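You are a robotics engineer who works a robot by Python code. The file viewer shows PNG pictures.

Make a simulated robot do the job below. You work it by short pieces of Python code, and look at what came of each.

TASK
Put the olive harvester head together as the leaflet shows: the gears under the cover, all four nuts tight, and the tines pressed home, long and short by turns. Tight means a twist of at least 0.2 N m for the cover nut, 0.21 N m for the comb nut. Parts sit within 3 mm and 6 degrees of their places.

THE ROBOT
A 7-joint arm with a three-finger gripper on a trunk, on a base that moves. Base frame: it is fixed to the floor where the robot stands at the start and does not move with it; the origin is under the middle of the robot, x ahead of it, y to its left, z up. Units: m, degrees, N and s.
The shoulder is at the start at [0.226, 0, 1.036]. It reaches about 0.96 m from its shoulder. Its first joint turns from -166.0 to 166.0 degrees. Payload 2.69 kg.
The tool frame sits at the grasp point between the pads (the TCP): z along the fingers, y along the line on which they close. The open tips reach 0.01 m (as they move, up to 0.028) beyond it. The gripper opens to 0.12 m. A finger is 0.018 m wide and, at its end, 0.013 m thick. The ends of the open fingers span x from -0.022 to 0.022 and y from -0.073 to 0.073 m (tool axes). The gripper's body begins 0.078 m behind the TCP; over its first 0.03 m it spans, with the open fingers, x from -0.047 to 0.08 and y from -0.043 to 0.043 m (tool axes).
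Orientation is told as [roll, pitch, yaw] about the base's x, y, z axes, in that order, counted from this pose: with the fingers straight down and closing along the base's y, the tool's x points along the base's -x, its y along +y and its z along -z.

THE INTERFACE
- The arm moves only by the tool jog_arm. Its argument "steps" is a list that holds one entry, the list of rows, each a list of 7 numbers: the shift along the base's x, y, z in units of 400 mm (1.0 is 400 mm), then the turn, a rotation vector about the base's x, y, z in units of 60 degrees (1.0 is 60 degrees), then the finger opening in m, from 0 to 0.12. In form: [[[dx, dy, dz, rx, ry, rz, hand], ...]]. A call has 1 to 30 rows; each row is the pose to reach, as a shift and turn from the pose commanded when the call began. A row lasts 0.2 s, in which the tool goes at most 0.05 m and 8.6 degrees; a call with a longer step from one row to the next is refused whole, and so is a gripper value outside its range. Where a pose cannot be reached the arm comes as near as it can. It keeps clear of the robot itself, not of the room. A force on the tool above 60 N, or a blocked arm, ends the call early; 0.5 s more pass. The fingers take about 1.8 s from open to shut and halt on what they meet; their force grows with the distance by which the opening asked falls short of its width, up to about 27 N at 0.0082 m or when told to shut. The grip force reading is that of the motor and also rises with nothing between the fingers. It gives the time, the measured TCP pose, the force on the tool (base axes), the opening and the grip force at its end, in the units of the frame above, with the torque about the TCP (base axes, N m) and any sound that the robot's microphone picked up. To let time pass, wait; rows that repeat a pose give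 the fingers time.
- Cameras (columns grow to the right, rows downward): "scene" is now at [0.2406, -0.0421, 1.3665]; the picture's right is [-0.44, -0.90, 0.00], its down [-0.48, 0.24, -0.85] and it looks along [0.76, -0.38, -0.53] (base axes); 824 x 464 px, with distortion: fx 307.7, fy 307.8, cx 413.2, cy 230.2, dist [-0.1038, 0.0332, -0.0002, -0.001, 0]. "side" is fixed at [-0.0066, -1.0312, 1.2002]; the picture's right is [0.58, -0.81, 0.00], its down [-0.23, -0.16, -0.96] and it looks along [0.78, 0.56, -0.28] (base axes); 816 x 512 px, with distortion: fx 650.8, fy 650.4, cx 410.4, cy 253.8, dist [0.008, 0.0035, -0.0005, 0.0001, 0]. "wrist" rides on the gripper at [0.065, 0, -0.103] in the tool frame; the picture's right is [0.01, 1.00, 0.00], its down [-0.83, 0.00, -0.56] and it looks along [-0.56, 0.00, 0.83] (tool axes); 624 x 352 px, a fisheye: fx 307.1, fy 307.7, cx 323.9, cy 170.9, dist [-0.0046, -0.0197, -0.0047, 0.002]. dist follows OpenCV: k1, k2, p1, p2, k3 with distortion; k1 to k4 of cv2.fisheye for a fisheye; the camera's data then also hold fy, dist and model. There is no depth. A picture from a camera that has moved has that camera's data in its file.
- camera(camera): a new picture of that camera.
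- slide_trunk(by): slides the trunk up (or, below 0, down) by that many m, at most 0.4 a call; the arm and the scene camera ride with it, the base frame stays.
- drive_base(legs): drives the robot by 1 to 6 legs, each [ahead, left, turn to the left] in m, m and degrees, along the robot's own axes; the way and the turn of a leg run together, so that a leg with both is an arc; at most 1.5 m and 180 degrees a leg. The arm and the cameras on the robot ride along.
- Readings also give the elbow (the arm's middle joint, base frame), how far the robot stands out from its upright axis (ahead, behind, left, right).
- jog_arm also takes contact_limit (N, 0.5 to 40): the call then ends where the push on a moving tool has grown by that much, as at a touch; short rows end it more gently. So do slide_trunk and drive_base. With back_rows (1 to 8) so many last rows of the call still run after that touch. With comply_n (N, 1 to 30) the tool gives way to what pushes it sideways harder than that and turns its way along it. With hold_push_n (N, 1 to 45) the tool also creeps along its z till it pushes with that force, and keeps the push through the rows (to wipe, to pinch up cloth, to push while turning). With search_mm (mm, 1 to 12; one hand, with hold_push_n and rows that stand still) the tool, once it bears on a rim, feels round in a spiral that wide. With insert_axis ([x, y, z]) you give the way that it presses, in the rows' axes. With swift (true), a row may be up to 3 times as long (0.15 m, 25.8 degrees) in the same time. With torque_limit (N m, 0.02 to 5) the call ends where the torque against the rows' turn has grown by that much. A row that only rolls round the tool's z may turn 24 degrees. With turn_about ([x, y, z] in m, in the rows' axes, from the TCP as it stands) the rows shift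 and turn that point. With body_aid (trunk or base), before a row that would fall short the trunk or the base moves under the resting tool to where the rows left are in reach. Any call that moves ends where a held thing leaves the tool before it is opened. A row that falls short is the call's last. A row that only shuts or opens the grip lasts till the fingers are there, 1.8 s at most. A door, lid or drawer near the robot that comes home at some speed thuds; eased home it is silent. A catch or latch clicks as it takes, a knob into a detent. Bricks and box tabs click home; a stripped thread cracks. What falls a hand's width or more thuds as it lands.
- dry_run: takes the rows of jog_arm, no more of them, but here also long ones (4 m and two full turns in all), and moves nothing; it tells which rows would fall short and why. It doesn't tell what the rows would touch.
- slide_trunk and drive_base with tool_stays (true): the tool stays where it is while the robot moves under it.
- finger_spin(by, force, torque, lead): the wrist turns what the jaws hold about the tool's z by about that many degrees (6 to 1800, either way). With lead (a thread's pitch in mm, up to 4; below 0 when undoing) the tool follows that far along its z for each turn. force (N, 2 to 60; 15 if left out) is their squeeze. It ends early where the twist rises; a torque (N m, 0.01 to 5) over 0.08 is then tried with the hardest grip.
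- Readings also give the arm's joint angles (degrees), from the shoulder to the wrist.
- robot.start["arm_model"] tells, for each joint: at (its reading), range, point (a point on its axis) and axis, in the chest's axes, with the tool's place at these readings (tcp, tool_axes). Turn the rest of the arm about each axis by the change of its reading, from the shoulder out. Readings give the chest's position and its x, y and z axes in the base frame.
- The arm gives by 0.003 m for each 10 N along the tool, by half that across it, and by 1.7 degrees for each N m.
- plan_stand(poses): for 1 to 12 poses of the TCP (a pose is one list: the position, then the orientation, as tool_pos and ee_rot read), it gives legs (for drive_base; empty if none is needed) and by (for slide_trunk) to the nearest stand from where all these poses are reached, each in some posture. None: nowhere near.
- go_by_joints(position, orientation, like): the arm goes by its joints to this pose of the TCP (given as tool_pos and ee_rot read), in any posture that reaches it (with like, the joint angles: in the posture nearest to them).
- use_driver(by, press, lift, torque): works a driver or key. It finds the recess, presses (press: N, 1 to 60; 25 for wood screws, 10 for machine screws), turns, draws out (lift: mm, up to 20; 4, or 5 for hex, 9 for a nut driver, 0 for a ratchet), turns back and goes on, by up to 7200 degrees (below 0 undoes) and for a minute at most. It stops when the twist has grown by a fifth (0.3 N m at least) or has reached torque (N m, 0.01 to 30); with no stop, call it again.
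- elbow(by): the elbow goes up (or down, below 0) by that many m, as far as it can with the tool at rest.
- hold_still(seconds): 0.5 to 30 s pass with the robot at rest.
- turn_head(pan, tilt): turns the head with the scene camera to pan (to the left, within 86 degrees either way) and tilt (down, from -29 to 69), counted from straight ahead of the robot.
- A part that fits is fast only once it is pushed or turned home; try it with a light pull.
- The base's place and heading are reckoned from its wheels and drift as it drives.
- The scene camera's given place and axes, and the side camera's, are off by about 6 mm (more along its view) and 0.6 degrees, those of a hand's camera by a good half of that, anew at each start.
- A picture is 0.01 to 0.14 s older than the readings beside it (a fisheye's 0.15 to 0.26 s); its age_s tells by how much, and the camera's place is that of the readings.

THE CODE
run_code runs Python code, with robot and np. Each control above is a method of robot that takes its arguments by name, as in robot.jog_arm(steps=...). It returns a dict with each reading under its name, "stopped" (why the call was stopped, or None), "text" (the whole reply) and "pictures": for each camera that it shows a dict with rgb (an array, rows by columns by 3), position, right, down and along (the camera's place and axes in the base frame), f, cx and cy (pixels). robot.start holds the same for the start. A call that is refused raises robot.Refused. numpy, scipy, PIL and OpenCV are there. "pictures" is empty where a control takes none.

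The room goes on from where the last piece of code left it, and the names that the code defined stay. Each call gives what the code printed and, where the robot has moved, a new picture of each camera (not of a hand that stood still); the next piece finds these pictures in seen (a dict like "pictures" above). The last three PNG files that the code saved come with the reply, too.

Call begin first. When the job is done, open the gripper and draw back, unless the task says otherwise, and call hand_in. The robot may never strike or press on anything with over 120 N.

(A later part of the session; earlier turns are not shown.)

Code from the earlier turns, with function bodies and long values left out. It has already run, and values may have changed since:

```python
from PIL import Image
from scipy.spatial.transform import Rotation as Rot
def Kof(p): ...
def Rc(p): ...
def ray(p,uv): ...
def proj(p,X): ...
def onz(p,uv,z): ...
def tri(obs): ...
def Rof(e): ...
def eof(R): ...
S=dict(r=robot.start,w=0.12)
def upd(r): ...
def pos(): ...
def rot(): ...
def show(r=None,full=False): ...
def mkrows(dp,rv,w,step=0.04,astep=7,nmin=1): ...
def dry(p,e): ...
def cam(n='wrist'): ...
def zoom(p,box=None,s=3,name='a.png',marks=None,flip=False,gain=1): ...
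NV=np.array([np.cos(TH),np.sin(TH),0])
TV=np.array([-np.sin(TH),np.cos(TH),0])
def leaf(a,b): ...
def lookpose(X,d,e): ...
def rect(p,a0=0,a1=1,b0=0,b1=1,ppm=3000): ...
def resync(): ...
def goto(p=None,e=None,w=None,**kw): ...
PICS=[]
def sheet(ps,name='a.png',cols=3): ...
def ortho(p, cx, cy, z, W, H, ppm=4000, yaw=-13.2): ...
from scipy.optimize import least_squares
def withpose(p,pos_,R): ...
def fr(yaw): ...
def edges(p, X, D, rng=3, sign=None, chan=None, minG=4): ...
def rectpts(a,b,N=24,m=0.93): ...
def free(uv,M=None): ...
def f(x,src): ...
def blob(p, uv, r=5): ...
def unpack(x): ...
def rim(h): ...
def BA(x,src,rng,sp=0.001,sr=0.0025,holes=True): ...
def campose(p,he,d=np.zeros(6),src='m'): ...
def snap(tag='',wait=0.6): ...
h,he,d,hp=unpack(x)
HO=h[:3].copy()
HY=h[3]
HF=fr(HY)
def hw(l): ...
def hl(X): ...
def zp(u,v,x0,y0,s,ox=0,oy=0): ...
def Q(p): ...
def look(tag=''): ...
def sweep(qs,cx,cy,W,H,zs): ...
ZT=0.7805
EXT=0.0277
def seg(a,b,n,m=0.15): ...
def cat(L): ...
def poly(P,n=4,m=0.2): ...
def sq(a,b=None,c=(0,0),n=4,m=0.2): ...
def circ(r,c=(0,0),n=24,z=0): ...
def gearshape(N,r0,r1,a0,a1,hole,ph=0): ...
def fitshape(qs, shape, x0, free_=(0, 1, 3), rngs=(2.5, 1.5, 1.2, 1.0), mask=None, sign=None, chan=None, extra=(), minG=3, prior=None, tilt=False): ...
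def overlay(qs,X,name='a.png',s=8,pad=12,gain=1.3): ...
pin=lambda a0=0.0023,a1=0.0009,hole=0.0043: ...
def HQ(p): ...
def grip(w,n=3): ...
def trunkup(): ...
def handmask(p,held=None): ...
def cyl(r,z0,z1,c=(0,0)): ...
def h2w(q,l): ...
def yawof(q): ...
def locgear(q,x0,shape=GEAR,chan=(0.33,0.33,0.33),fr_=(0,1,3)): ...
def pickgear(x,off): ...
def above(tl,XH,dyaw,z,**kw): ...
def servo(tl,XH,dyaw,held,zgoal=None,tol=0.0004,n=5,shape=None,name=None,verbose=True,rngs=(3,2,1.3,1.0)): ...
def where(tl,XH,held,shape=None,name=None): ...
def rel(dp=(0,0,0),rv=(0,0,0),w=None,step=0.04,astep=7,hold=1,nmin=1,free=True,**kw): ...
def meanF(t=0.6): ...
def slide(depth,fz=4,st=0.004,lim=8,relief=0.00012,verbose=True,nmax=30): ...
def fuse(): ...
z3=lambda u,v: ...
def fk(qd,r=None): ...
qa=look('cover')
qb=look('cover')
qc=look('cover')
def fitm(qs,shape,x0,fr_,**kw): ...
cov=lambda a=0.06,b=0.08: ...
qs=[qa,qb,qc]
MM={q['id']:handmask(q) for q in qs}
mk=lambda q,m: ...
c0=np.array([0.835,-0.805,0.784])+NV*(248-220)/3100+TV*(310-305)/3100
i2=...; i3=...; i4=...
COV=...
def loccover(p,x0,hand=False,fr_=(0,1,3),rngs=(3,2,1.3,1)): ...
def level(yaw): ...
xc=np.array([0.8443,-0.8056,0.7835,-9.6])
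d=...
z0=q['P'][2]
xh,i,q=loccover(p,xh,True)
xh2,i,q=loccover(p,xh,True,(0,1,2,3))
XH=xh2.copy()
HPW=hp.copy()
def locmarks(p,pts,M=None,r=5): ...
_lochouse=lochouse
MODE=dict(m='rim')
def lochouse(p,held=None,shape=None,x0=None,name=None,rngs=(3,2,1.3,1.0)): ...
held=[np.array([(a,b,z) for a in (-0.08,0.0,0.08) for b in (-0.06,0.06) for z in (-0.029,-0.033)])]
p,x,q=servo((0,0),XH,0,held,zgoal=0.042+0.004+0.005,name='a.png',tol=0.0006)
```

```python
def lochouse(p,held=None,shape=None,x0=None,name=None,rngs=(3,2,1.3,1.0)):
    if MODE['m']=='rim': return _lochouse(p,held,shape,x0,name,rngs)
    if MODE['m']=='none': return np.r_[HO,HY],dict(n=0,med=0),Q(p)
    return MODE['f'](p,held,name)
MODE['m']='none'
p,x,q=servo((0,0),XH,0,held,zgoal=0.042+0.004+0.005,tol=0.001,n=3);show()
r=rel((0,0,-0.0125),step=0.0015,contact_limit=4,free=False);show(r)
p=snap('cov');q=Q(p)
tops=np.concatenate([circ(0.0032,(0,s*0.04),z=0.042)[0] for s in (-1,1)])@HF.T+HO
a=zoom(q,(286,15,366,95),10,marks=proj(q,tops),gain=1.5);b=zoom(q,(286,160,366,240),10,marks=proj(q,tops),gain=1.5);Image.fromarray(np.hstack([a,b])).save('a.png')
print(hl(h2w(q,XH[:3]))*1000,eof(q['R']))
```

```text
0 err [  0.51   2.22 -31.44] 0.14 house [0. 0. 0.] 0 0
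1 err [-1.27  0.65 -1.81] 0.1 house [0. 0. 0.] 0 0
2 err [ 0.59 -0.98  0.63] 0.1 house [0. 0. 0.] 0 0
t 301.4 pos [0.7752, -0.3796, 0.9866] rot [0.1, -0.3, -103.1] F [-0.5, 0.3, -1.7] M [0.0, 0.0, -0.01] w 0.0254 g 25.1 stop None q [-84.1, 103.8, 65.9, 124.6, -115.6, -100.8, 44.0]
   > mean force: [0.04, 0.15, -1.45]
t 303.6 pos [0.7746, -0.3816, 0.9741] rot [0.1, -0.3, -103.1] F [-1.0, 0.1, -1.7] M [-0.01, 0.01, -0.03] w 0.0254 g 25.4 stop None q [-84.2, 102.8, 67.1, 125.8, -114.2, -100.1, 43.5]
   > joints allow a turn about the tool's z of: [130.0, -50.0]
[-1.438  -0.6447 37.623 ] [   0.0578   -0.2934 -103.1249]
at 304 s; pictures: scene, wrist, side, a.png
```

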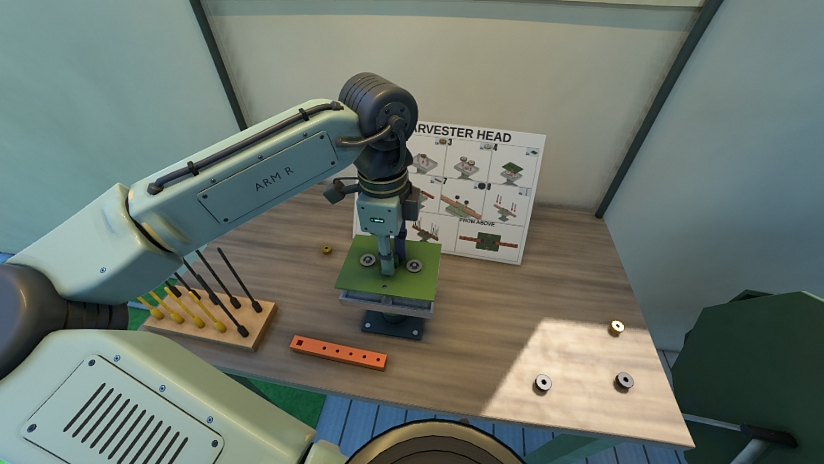

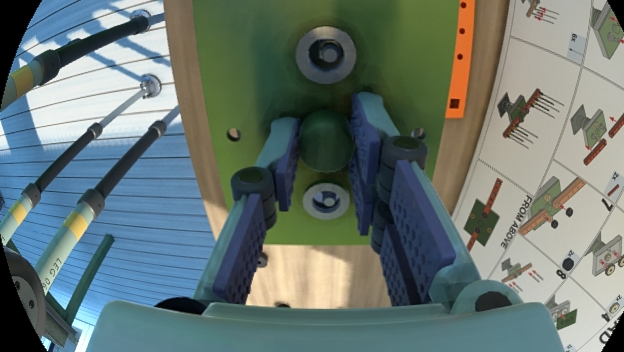

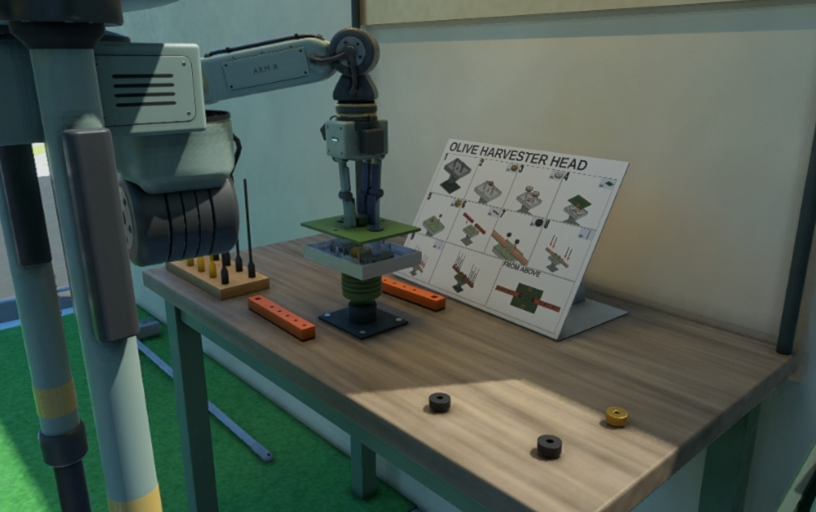

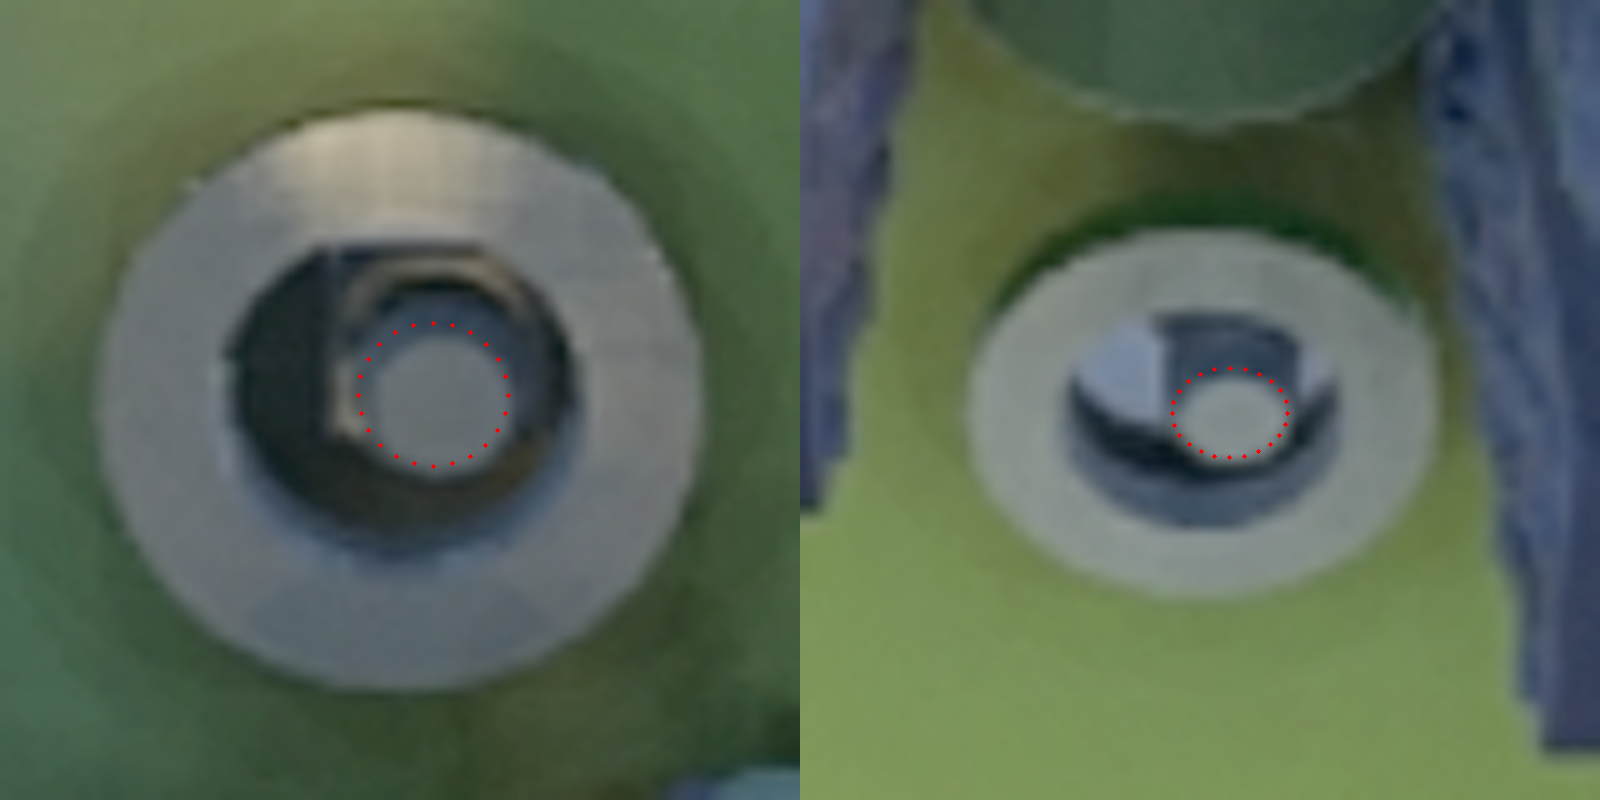

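```python
TOPS=cat([circ(0.003,(0,s*0.04),z=0.042) for s in (-1,1)])
def loctops(p,held,name):
    q=Q(p);x,i=fitshape([q],TOPS,np.r_[HO,HY],(0,1,2,3),rngs=(3,2,1.3,1),sign=-1)
    if name:
        a=zoom(q,(286,15,366,95),10,name,marks=proj(q,i['X']),gain=1.5);b=zoom(q,(286,160,366,240),10,name,marks=proj(q,i['X']),gain=1.5);Image.fromarray(np.hstack([a,b])).save(name)
    return x,i,q
MODE.update(m='f',f=loctops)
p,x,q=servo((0,0),XH,0,held,tol=0.0004,name='a.png');show()
```

```text
0 err [  1.75  -0.26 -37.6 ] 0.02 house [ 0.2 -0.6  0. ] 48 0.09
1 err [  0.69  -0.13 -37.99] 0.09 house [-0.2 -0.   1.8] 48 0.1
2 err [  0.6   -0.26 -37.8 ] 0.13 house [-0.2 -0.2  1.5] 48 0.1
3 err [ -0.46  -0.07 -37.21] 0.05 house [-0.3 -0.1  0.7] 48 0.09
4 err [ -0.47  -0.1  -37.26] 0.05 house [-0.3 -0.1  0.7] 48 0.09
t 309.4 pos [0.7755, -0.3814, 0.9751] rot [0.1, -0.3, -103.1] F [-0.7, 0.5, -1.6] M [-0.04, -0.02, 0.02] w 0.0254 g 26.3 stop None q [-83.9, 102.7, 67.3, 125.4, -114.0, -100.1, 43.6]
   > mean force: [0.25, 0.09, -1.57]
at 309 s; pictures: scene, wrist, side, a.png
```

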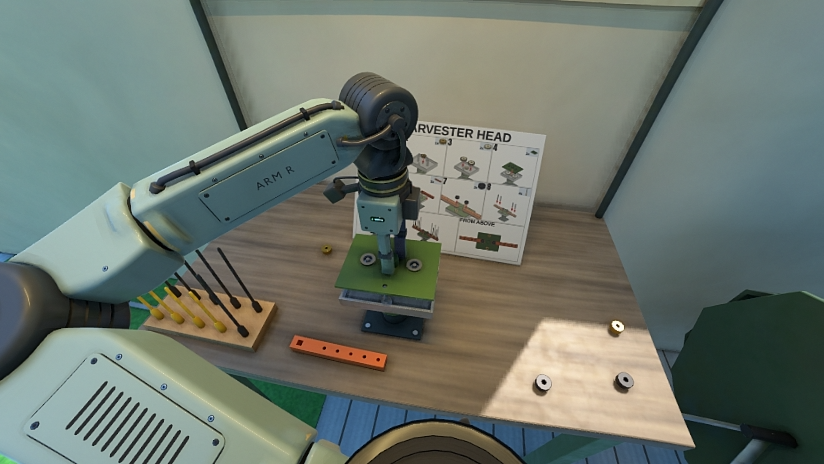

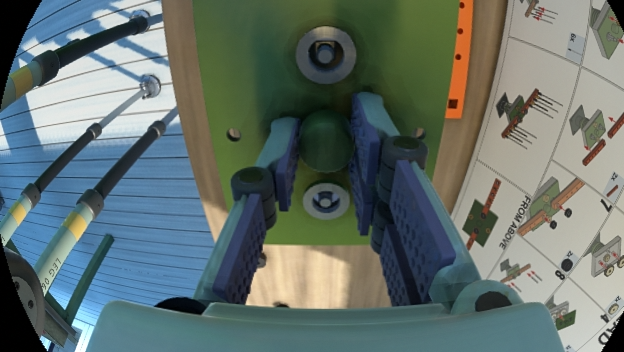

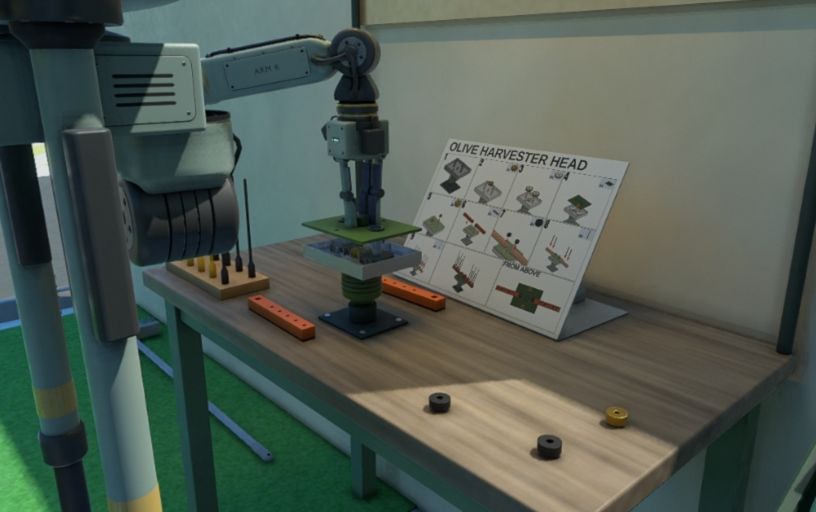

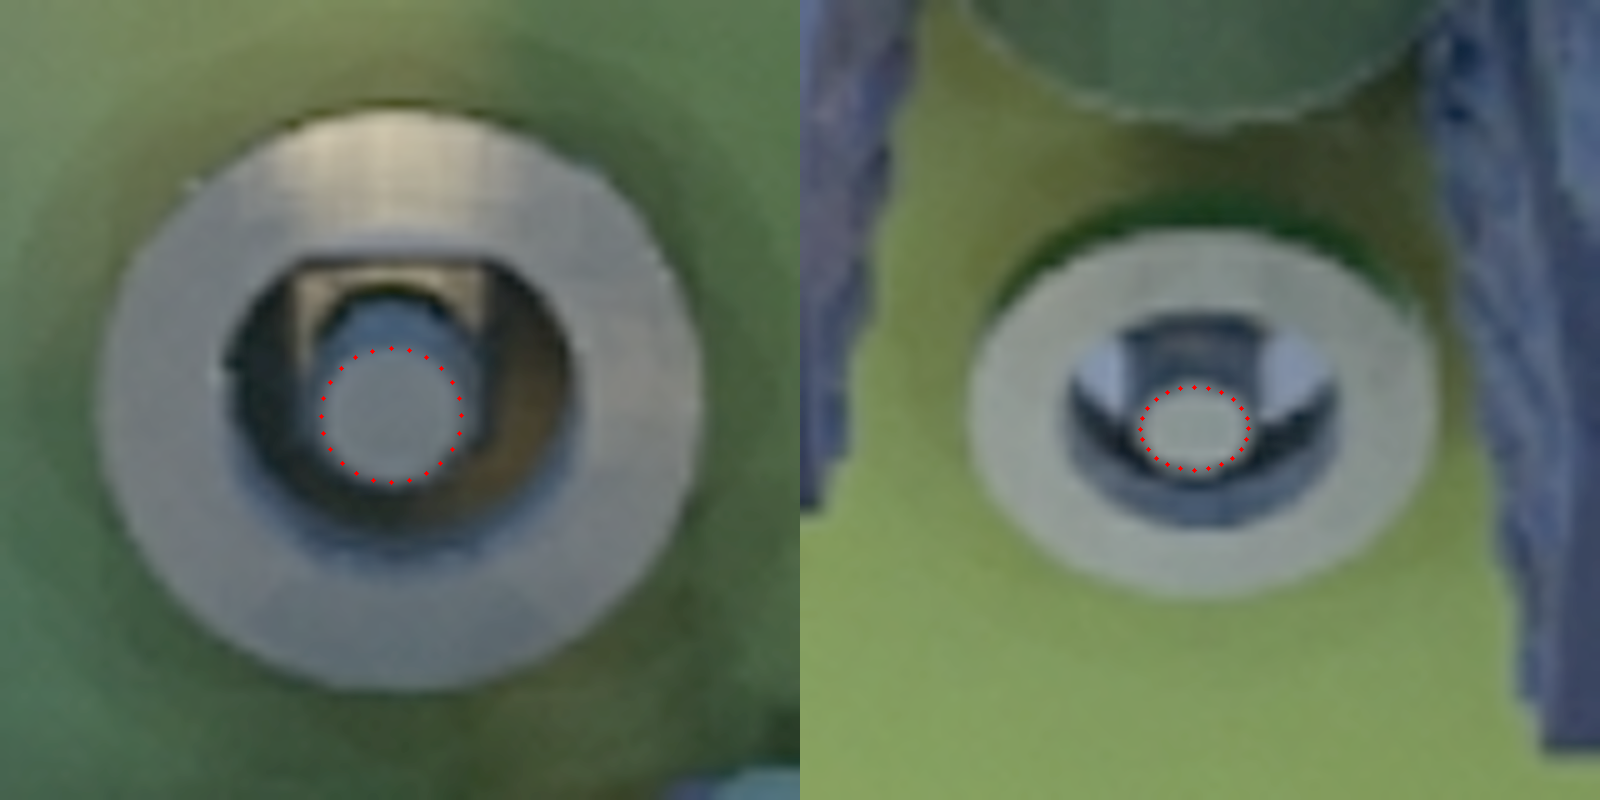

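```python
slide(0.038,fz=3,lim=7)
p=snap('cov');q=Q(p);print(hl(h2w(q,XH[:3]))*1000,eof(q['R']));zoom(q,(200,0,460,260),5,gain=1.4)
zoom(cam('side'),(290,190,440,300),8,'b.png')
```

```text
z 0.9708 F [-0.25  0.12 -1.77] M [-0.02, -0.02, 0.04]  []
z 0.9673 F [ 0.12  0.   -1.16] M [0.02, 0.0, -0.01]  []
z 0.9625 F [-0.24  0.37 -1.38] M [-0.02, 0.0, -0.01]  []
z 0.959 F [ 0.01 -0.41 -1.01] M [-0.02, 0.02, 0.04]  []
z 0.9546 F [-0.74 -0.29 -1.34] M [-0.01, 0.02, -0.02]  []
z 0.9504 F [ 0.07  0.41 -1.46] M [0.01, 0.0, -0.01]  []
z 0.9459 F [-0.24 -0.57 -1.68] M [-0.02, 0.03, 0.0]  []
z 0.9419 F [-0.19 -0.02 -0.97] M [0.04, 0.02, -0.01]  []
z 0.9416 F [-0.46  0.24  0.45] M [0.1, 0.05, 0.02] stop []
[0.0517 0.9079 4.6113] [   0.0545   -0.233  -103.0903]
at 327 s; pictures: scene, wrist, side, a.png, b.png
```

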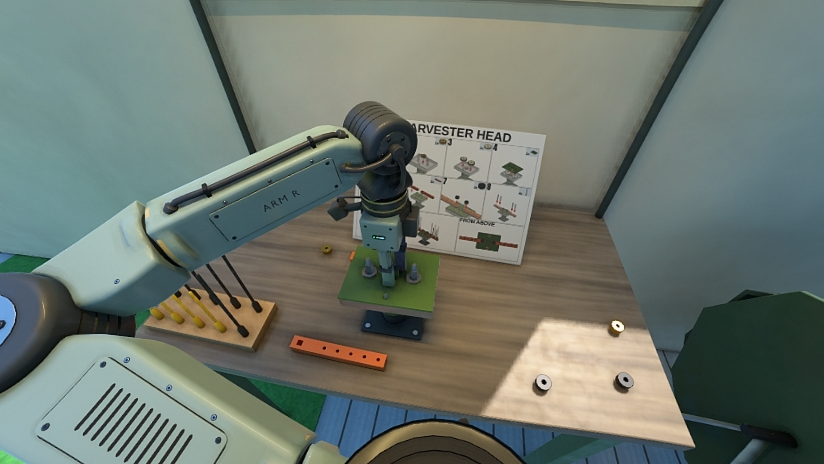

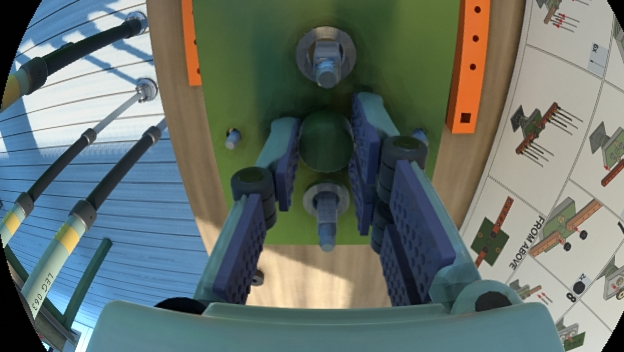

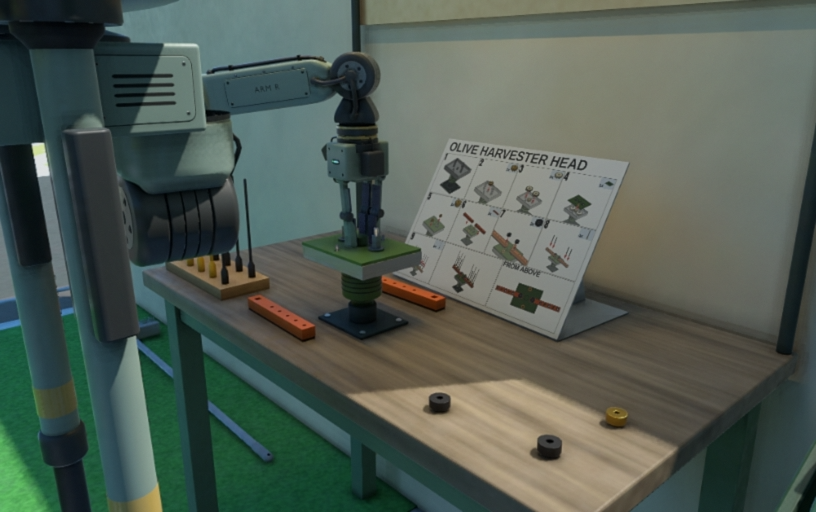

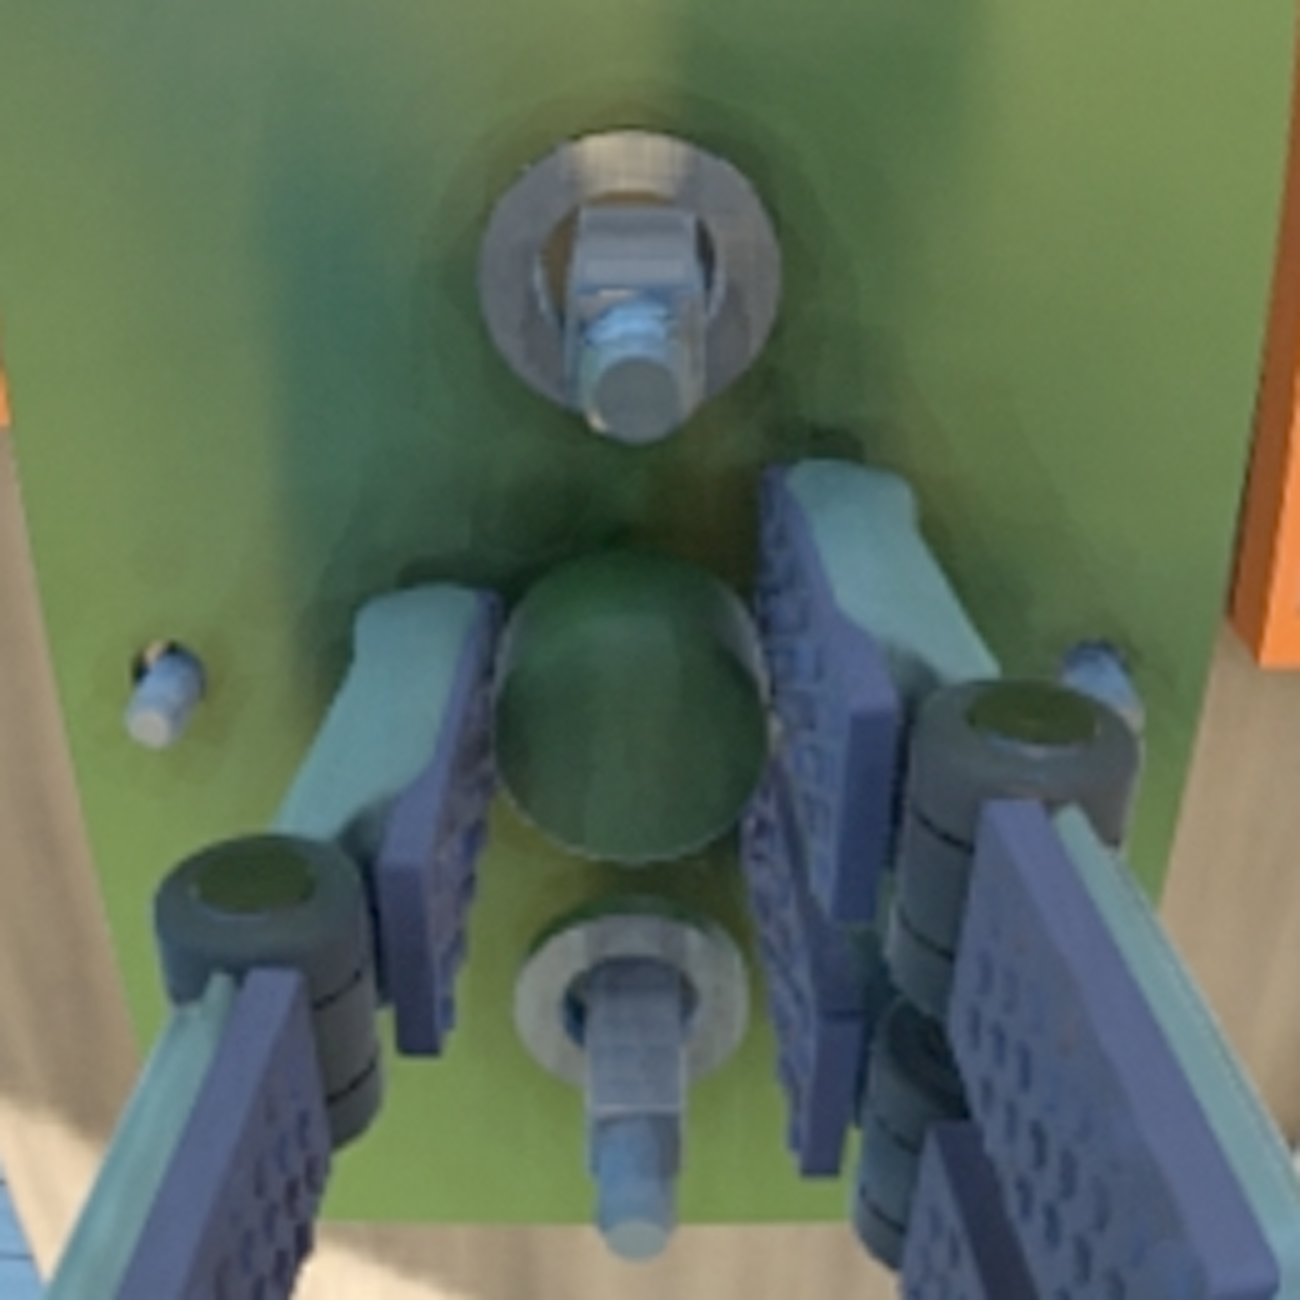

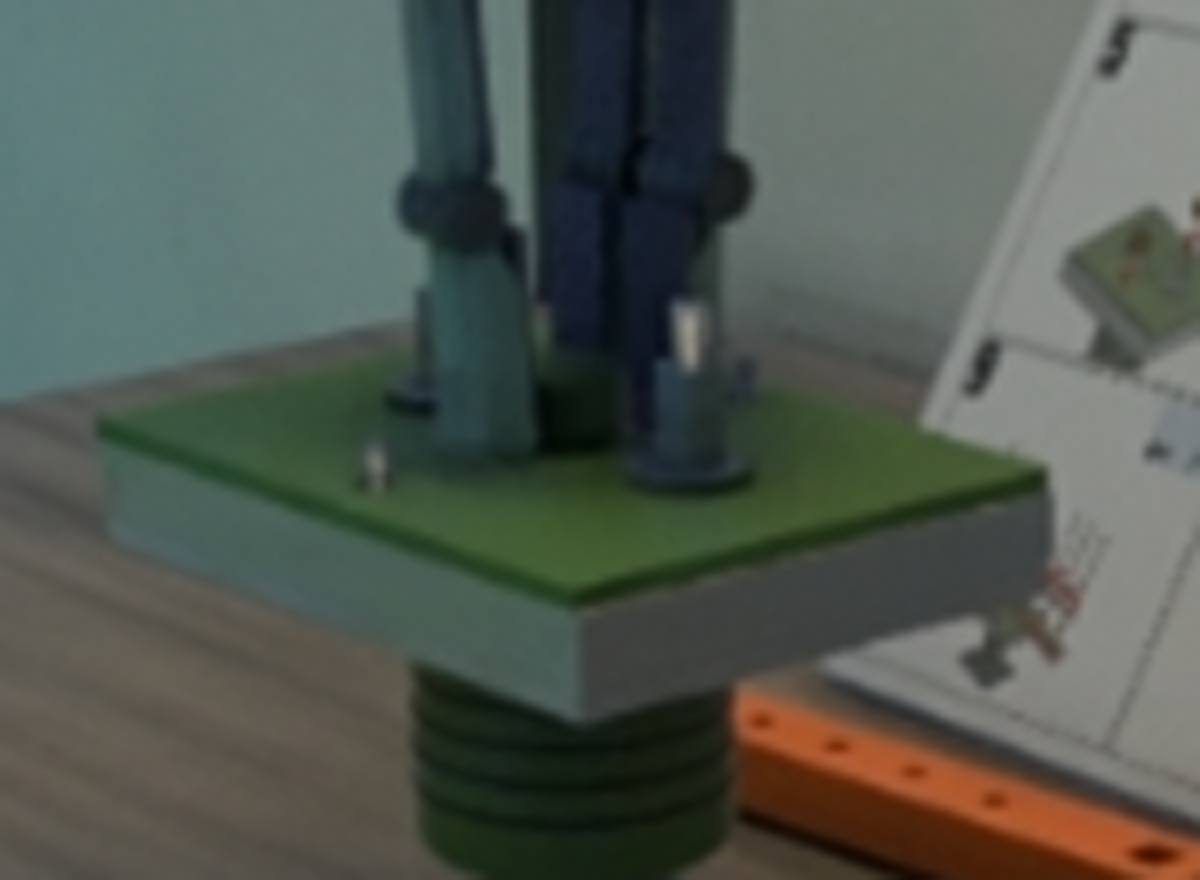

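```python
show(grip(0.036))
show(rel((0,0,0.07),step=0.015))
QC=[]
for T,e_ in (([0.765,-0.345,1.0],-90),([0.745,-0.374,1.0],-13),([0.75,-0.42,1.0],40)):
    goto(T,e_,w=0.1);p=snap('covered');QC.append(p)
    x,i,q=loccover(p,np.r_[HO+[0,0,0.004],HY],fr_=(0,1,2,3));print(hl(x[:3])*1000,x[3]-HY)
zoom(Q(QC[1]),(190,20,450,220),6,'b.png',gain=1.3)
show(goto([0.70,-0.7,1.0],-13,w=0.05));trunkup()
show(goto([0.675,-0.825,0.87],-13));qa=look('nut')
show(goto([0.69,-0.81,0.85],-70));qb=look('nut')
Image.fromarray(np.hstack([ortho(q,0.706,-0.83,0.794,0.06,0.06,12000,0)[0] for q in (qa,qb)])).save('a.png')
```

```text
t 329.1 pos [0.7755, -0.3798, 0.9461] rot [0.1, -0.2, -103.1] F [0.5, 0.3, 0.4] M [0.02, -0.02, 0.01] w 0.0356 g 0.0 stop None q [-84.4, 100.8, 70.6, 127.7, -110.6, -98.1, 43.3]
   > mean force: [-0.24, -0.02, 0.27]
   > joints allow a turn about the tool's z of: [130.0, -70.0]
t 331.2 pos [0.7773, -0.3807, 1.0125] rot [0.1, -0.2, -103.1] F [-0.8, 0.4, -0.2] M [0.0, -0.02, 0.0] w 0.0356 g 0.1 stop None q [-83.4, 105.6, 63.2, 121.7, -118.1, -103.0, 44.7]
   > joints allow a turn about the tool's z of: [130.0, -30.0]
fit [  0.7758  -0.3805   0.9126 -12.6149] 233 240 0.22
[-0.7167  0.7673  4.5567] -0.034804471156707706
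fit [  0.7762  -0.3809   0.9128 -12.4932] 202 240 0.27
[-0.2906  0.442   4.7611] 0.0869623140419904
fit [  0.7761  -0.3806   0.9137 -12.629 ] 215 240 0.21
[-0.417   0.7866  5.6004] -0.04881812645494854
t 340.8 pos [0.6986, -0.7015, 1.0024] rot [0.1, -0.1, -13.5] F [-0.2, 0.5, -0.2] M [0.0, -0.03, 0.03] w 0.0504 g 0.1 stop None q [-30.4, 112.3, 71.8, 115.3, -117.8, -95.8, -89.7]
   > joints allow a turn about the tool's z of: [270.0, -80.0]
t 342.3 pos [0.676, -0.8238, 0.872] rot [0.1, -0.2, -13.4] F [-0.2, 0.0, -0.2] M [-0.01, 0.03, 0.03] w 0.0504 g 0.1 stop None q [-8.6, 104.6, 90.7, 106.6, -103.7, -85.2, -97.2]
   > joints allow a turn about the tool's z of: [270.0, -80.0]
t 345.1 pos [0.6898, -0.8105, 0.8519] rot [0.0, -0.2, -70.2] F [0.4, -1.1, -0.3] M [-0.01, -0.01, 0.0] w 0.0504 g 0.1 stop None q [-11.4, 99.9, 89.8, 108.2, -99.3, -86.9, -39.4]
   > joints allow a turn about the tool's z of: [210.0, -140.0]
at 346 s; pictures: scene, wrist, side, b.png, a.png
```

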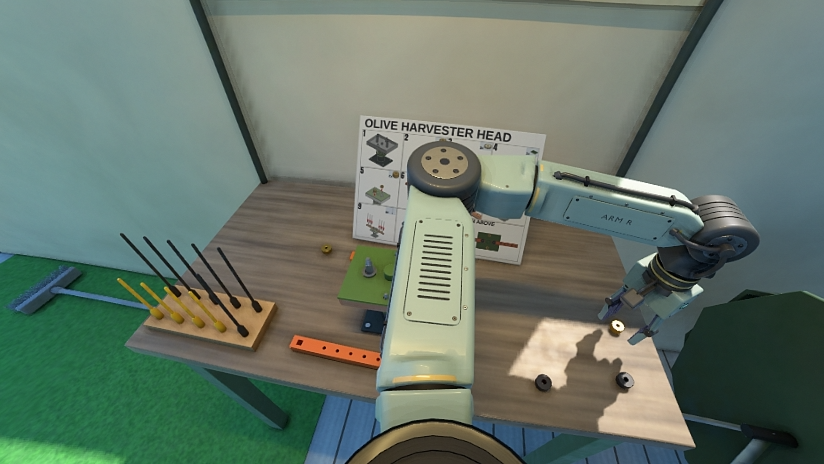

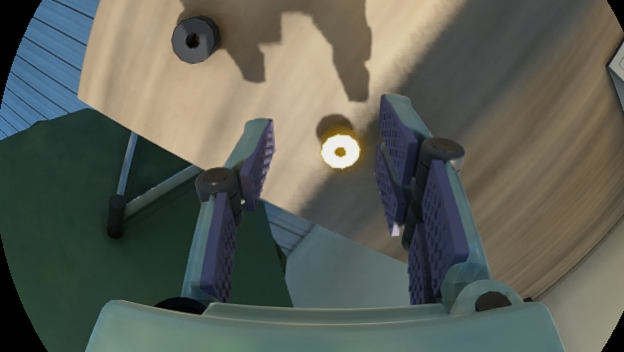

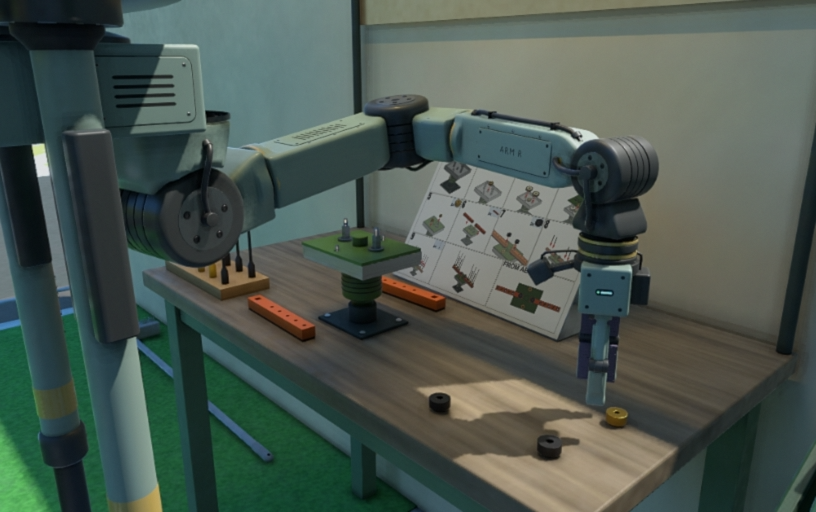

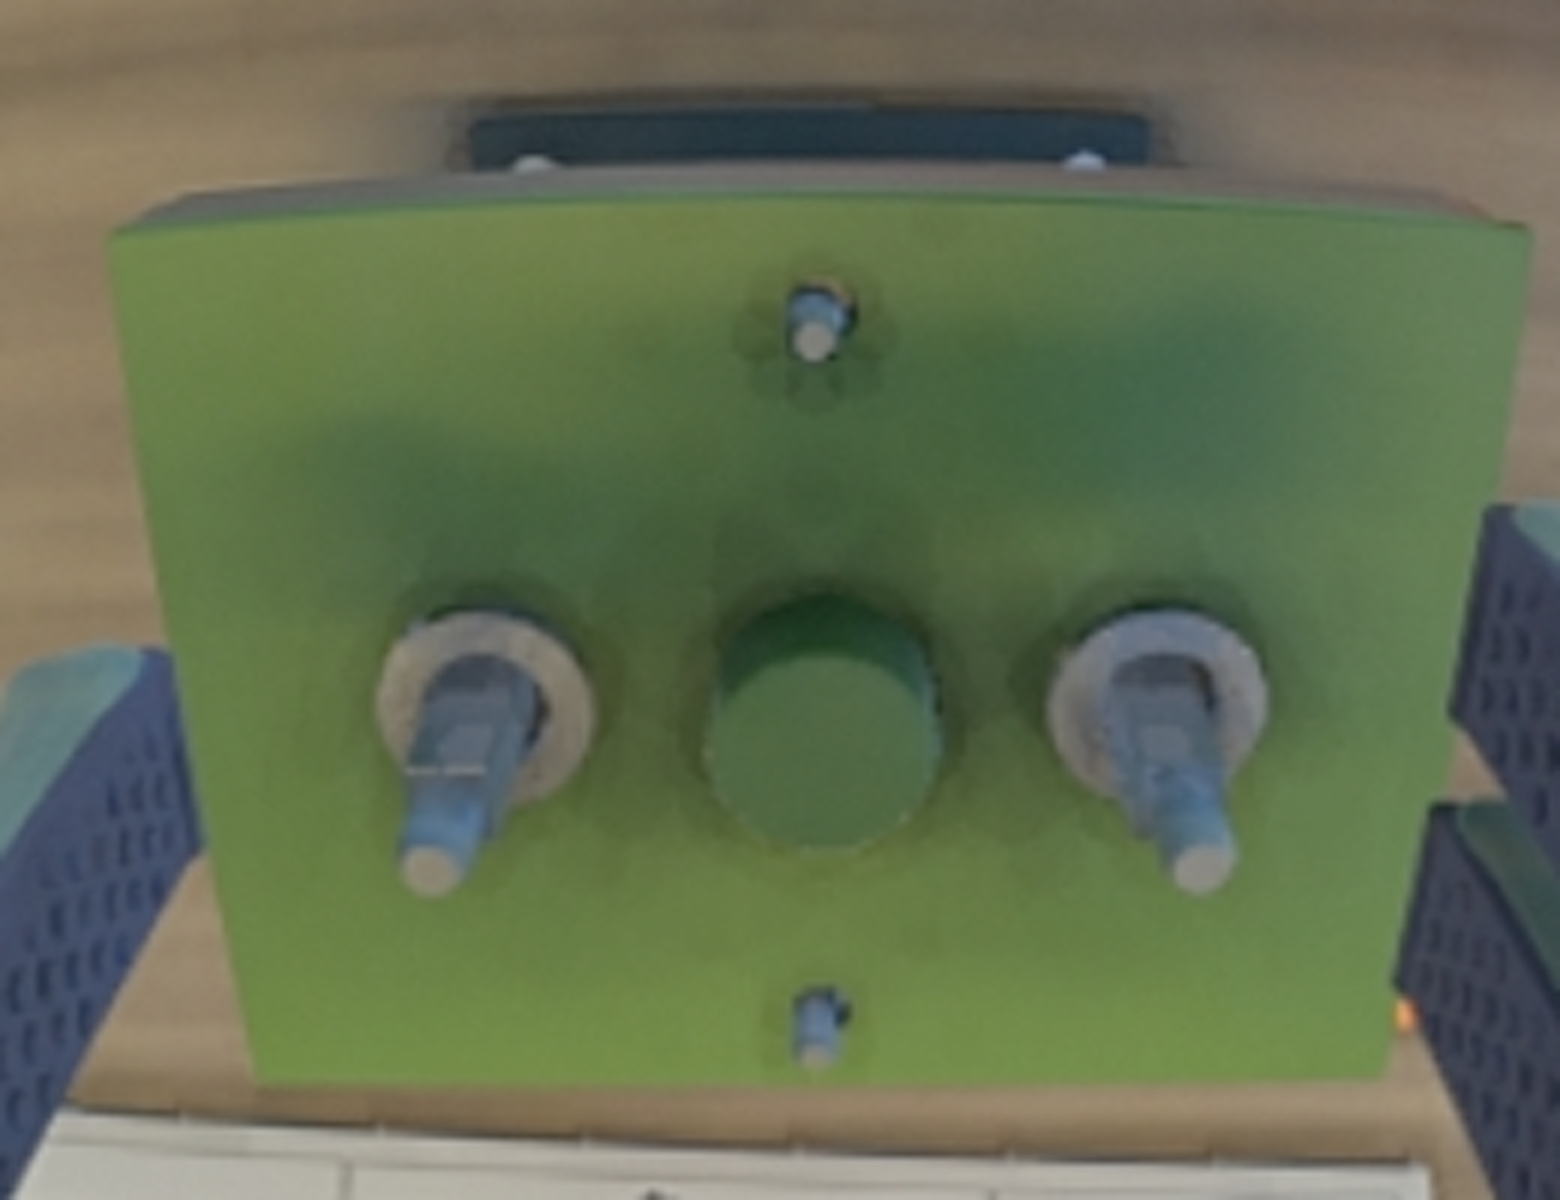

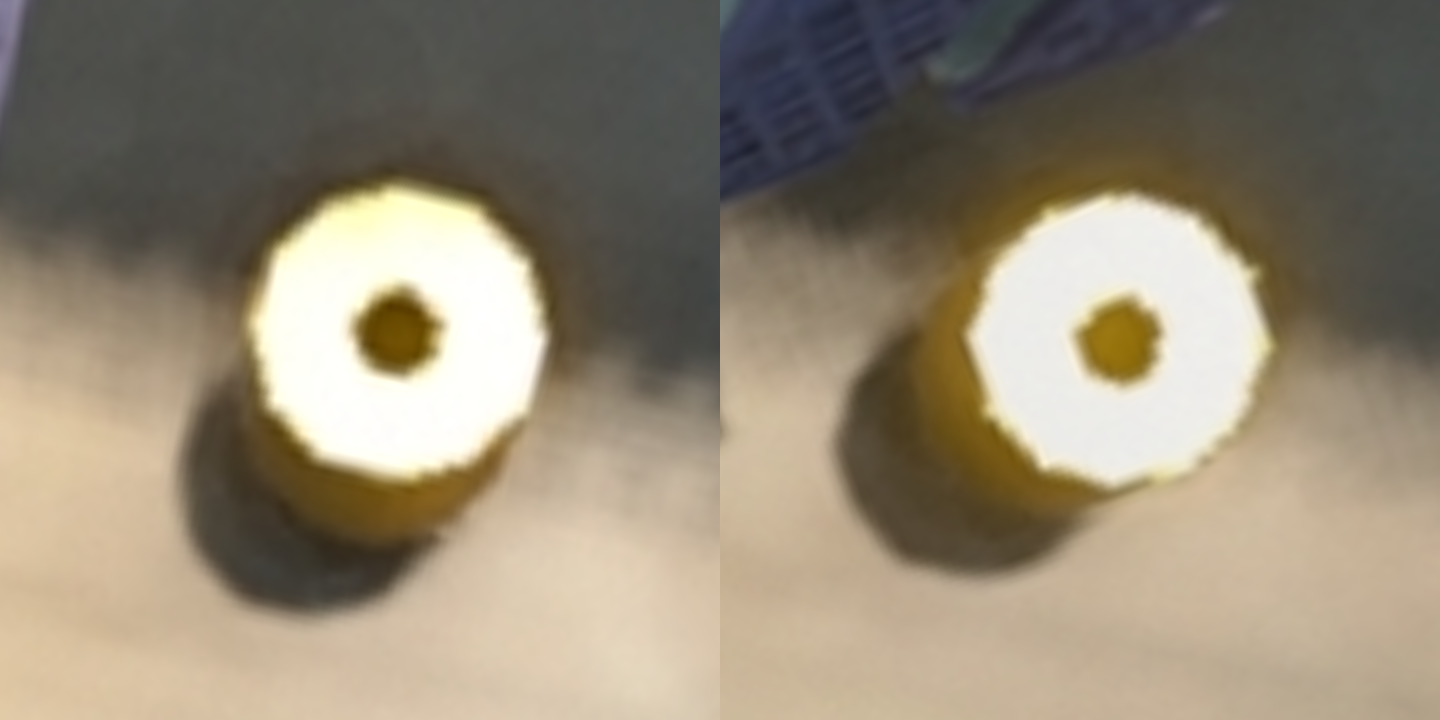

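```python
ST=cat([circ(0.003,(0,s*0.04),z=0.042) for s in (-1,1)]+[circ(0.002,(s*0.047,0),z=0.0138,n=12) for s in (-1,1)])
offs=[]
for p in QC:
    x,i,q=loccover(p,np.r_[HO+[0,0,0.004],HY],fr_=(0,1,2,3));M=handmask(p)
    y,j=fitm([q],ST,np.r_[x[:3]-HF@[-0.0005,0.0007,0.0047],x[3]],(0,1,2,3),mask=lambda q,m:free(m,M),rngs=(1.5,1.2,1));offs.append(np.r_[(x[:3]-y[:3])@HF*1000,x[3]-y[3]])
print(np.array(offs))
def ngon(R,n=12,ph=0,z=0,k=3):
    return poly([(R*np.cos(np.radians(ph+360*j/n)),R*np.sin(np.radians(ph+360*j/n)),z) for j in range(n)],k,0.2)
def nutshape(R=0.01225,ri=0.0034):
    X,D=circ(ri,n=16);return cat([ngon(R),(X,-D)])
for q in (qa,qb): x,i=fitm([q],nutshape,[0.708,-0.8332,0.7925,-3],(0,1,3,4,5),extra=(0.01225,0.0034),rngs=(3,2,1.3,1))
x,i=fitm([qa,qb],nutshape,[0.708,-0.8332,0.7925,-3],(0,1,2,3,4,5),extra=(0.01225,0.0034),rngs=(3,2,1.3,1))
overlay([qa,qb],i['X'])
# height from the side camera
sd=seen['side'];zoom(sd,(400,380,660,470),7,'b.png')
```

```text
fit [  0.7758  -0.3805   0.9126 -12.6149] 233 240 0.22
fit [  0.7765  -0.3817   0.9079 -12.6045] 71 72 0.25
fit [  0.7762  -0.3809   0.9128 -12.4932] 202 240 0.27
fit [  0.7769  -0.3818   0.9081 -12.5302] 72 72 0.12
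fit [  0.7761  -0.3806   0.9137 -12.629 ] 215 240 0.21
fit [  0.7766  -0.3816   0.9094 -12.61  ] 72 72 0.13
[[-0.8801  1.0197  4.7708 -0.0104]
 [-0.8905  0.7044  4.7361  0.037 ]
 [-0.6475  0.869   4.3129 -0.019 ]]
fit [ 0.709  -0.8334  0.7925 -1.3693  0.0124  0.0034] 52 52 0.11
fit [ 0.708  -0.834   0.7925 -0.9347  0.0124  0.0034] 52 52 0.14
fit [ 0.7076 -0.833   0.7947 -1.8609  0.0122  0.0034] 104 104 0.22
at 346 s; pictures: a.png, b.png
```

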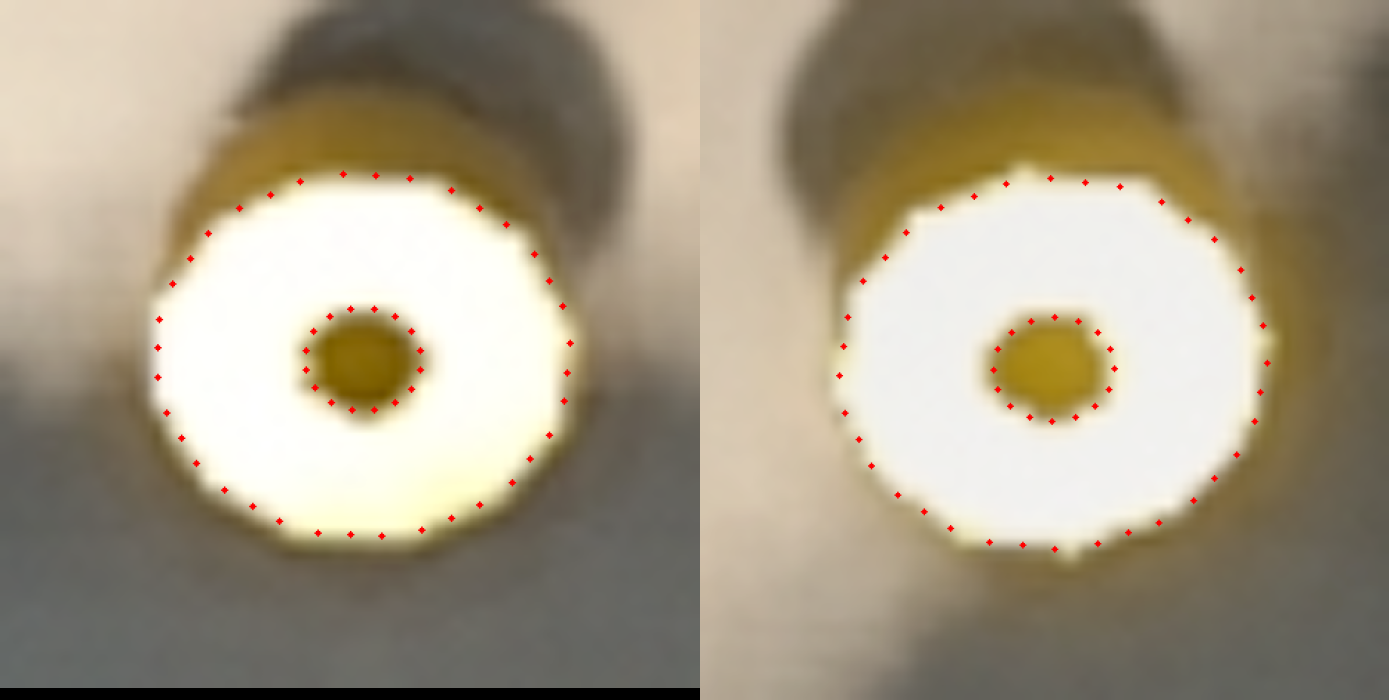

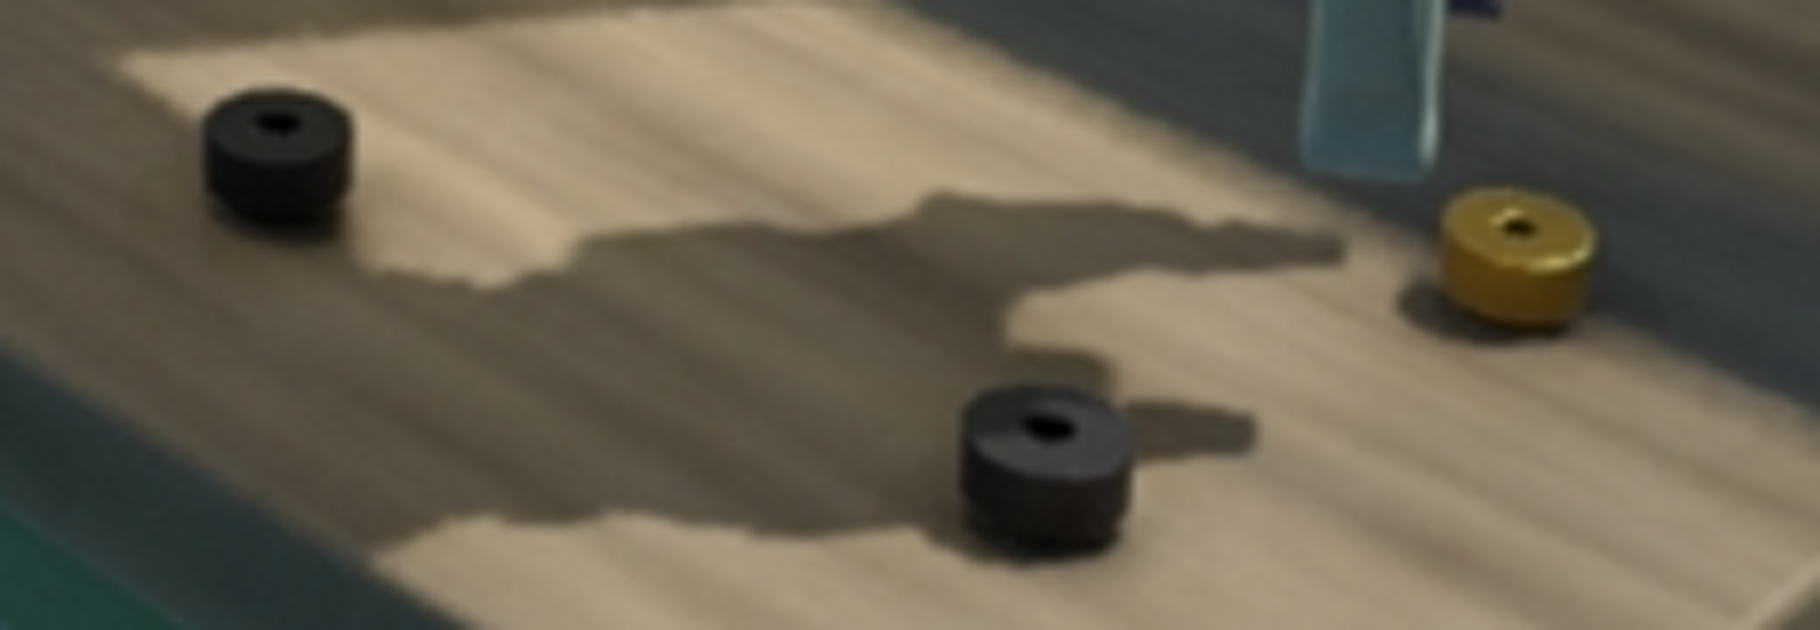

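```python
COFF=np.array([-0.0008,0.00085,0.0046])
def picknut(x,yaw,R,ri,H,wopen,tip=0.003):
    sh=nutshape(R,ri);x=np.array(x[:4]);x[2]=ZT+H;zg=ZT+EXT+tip
    goto([x[0],x[1],0.84],yaw,w=wopen)
    q=look('nut');x,i=fitm([q],sh,x,(0,1,3),rngs=(4,2,1.3,1));d=x[:3]-q['P'];d[2]=zg-q['P'][2]
    rel(d,level(yaw),step=0.008)
    for k in range(4):
        q=look('nut');x,i=fitm([q],sh,x,(0,1,3),rngs=(4,2,1.3,1));d=x[:3]-q['P'];d[2]=zg-q['P'][2];print(d*1000,eof(q['R']),S['r']['mean force'])
        if np.hypot(*d[:2])<0.0006 and abs(d[2])<0.0012: break
        if k<3: rel(d*0.7)
    z0=q['P'][2];yh=x[3]-yawof(q)
    grip(2*R+0.002);show(grip(0.0))
    p=snap('nut');xh,i=fitm([HQ(p)],sh,[0,0.0003,x[2]-z0,yh],(0,1,3),rngs=(4,2,1.3,1))
    show(rel((0,0,0.05),step=0.015))
    p=snap('nut');xh,i=fitm([HQ(p)],sh,xh,(0,1,3),rngs=(3,2,1.3,1));fitm([HQ(p)],sh,xh,(0,1,2,3),rngs=(2,1.3,1))
    overlay([HQ(p)],i['X'],pad=25)
    return xh
XH=picknut([0.7085,-0.8337,0,-1.2],-16.2,0.0123,0.0034,0.012,0.038)
```

```text
fit [ 0.7082 -0.8327  0.7925 -0.9454] 52 52 0.16
fit [ 0.7086 -0.833   0.7925 -2.2147] 52 52 0.25
[ 1.4996 -1.2129  0.3689] [  0.3776  -0.0265 -16.0019] [0.15, -0.14, -0.14]
fit [ 0.7085 -0.8327  0.7925 -2.3107] 52 52 0.17
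[-1.3844 -0.9169  0.9652] [  0.3836  -0.0298 -15.9628] [-0.1, 0.0, 0.0]
fit [ 0.7085 -0.8321  0.7925 -2.4945] 52 52 0.2
[ 0.2772  0.4623 -0.5502] [  0.393    0.0008 -15.9535] [0.01, -0.1, 0.15]
t 355.1 pos [0.7079, -0.8328, 0.8114] rot [0.4, 0.0, -16.0] F [0.4, 1.1, -0.3] M [-0.03, -0.01, 0.05] w 0.0225 g 26.7 stop None q [-7.5, 99.4, 96.2, 101.9, -98.0, -82.5, -90.4]
   > mean force: [0.13, -0.05, 0.01]
   > joints allow a turn about the tool's z of: [260.0, -90.0]
fit [ 0.0009  0.0006 -0.0193 10.607 ] 52 52 0.18
t 356.9 pos [0.7087, -0.8316, 0.8619] rot [0.4, 0.0, -16.0] F [0.1, 0.8, -0.3] M [0.0, 0.0, -0.01] w 0.0225 g 26.7 stop None q [-8.1, 102.6, 91.8, 101.1, -102.0, -86.3, -89.5]
   > joints allow a turn about the tool's z of: [260.0, -90.0]
fit [ 0.0009  0.0007 -0.0193 10.3114] 52 52 0.2
fit [ 0.0003  0.0006 -0.0182 10.8225] 52 52 0.17
at 358 s; pictures: scene, wrist, side, a.png
```

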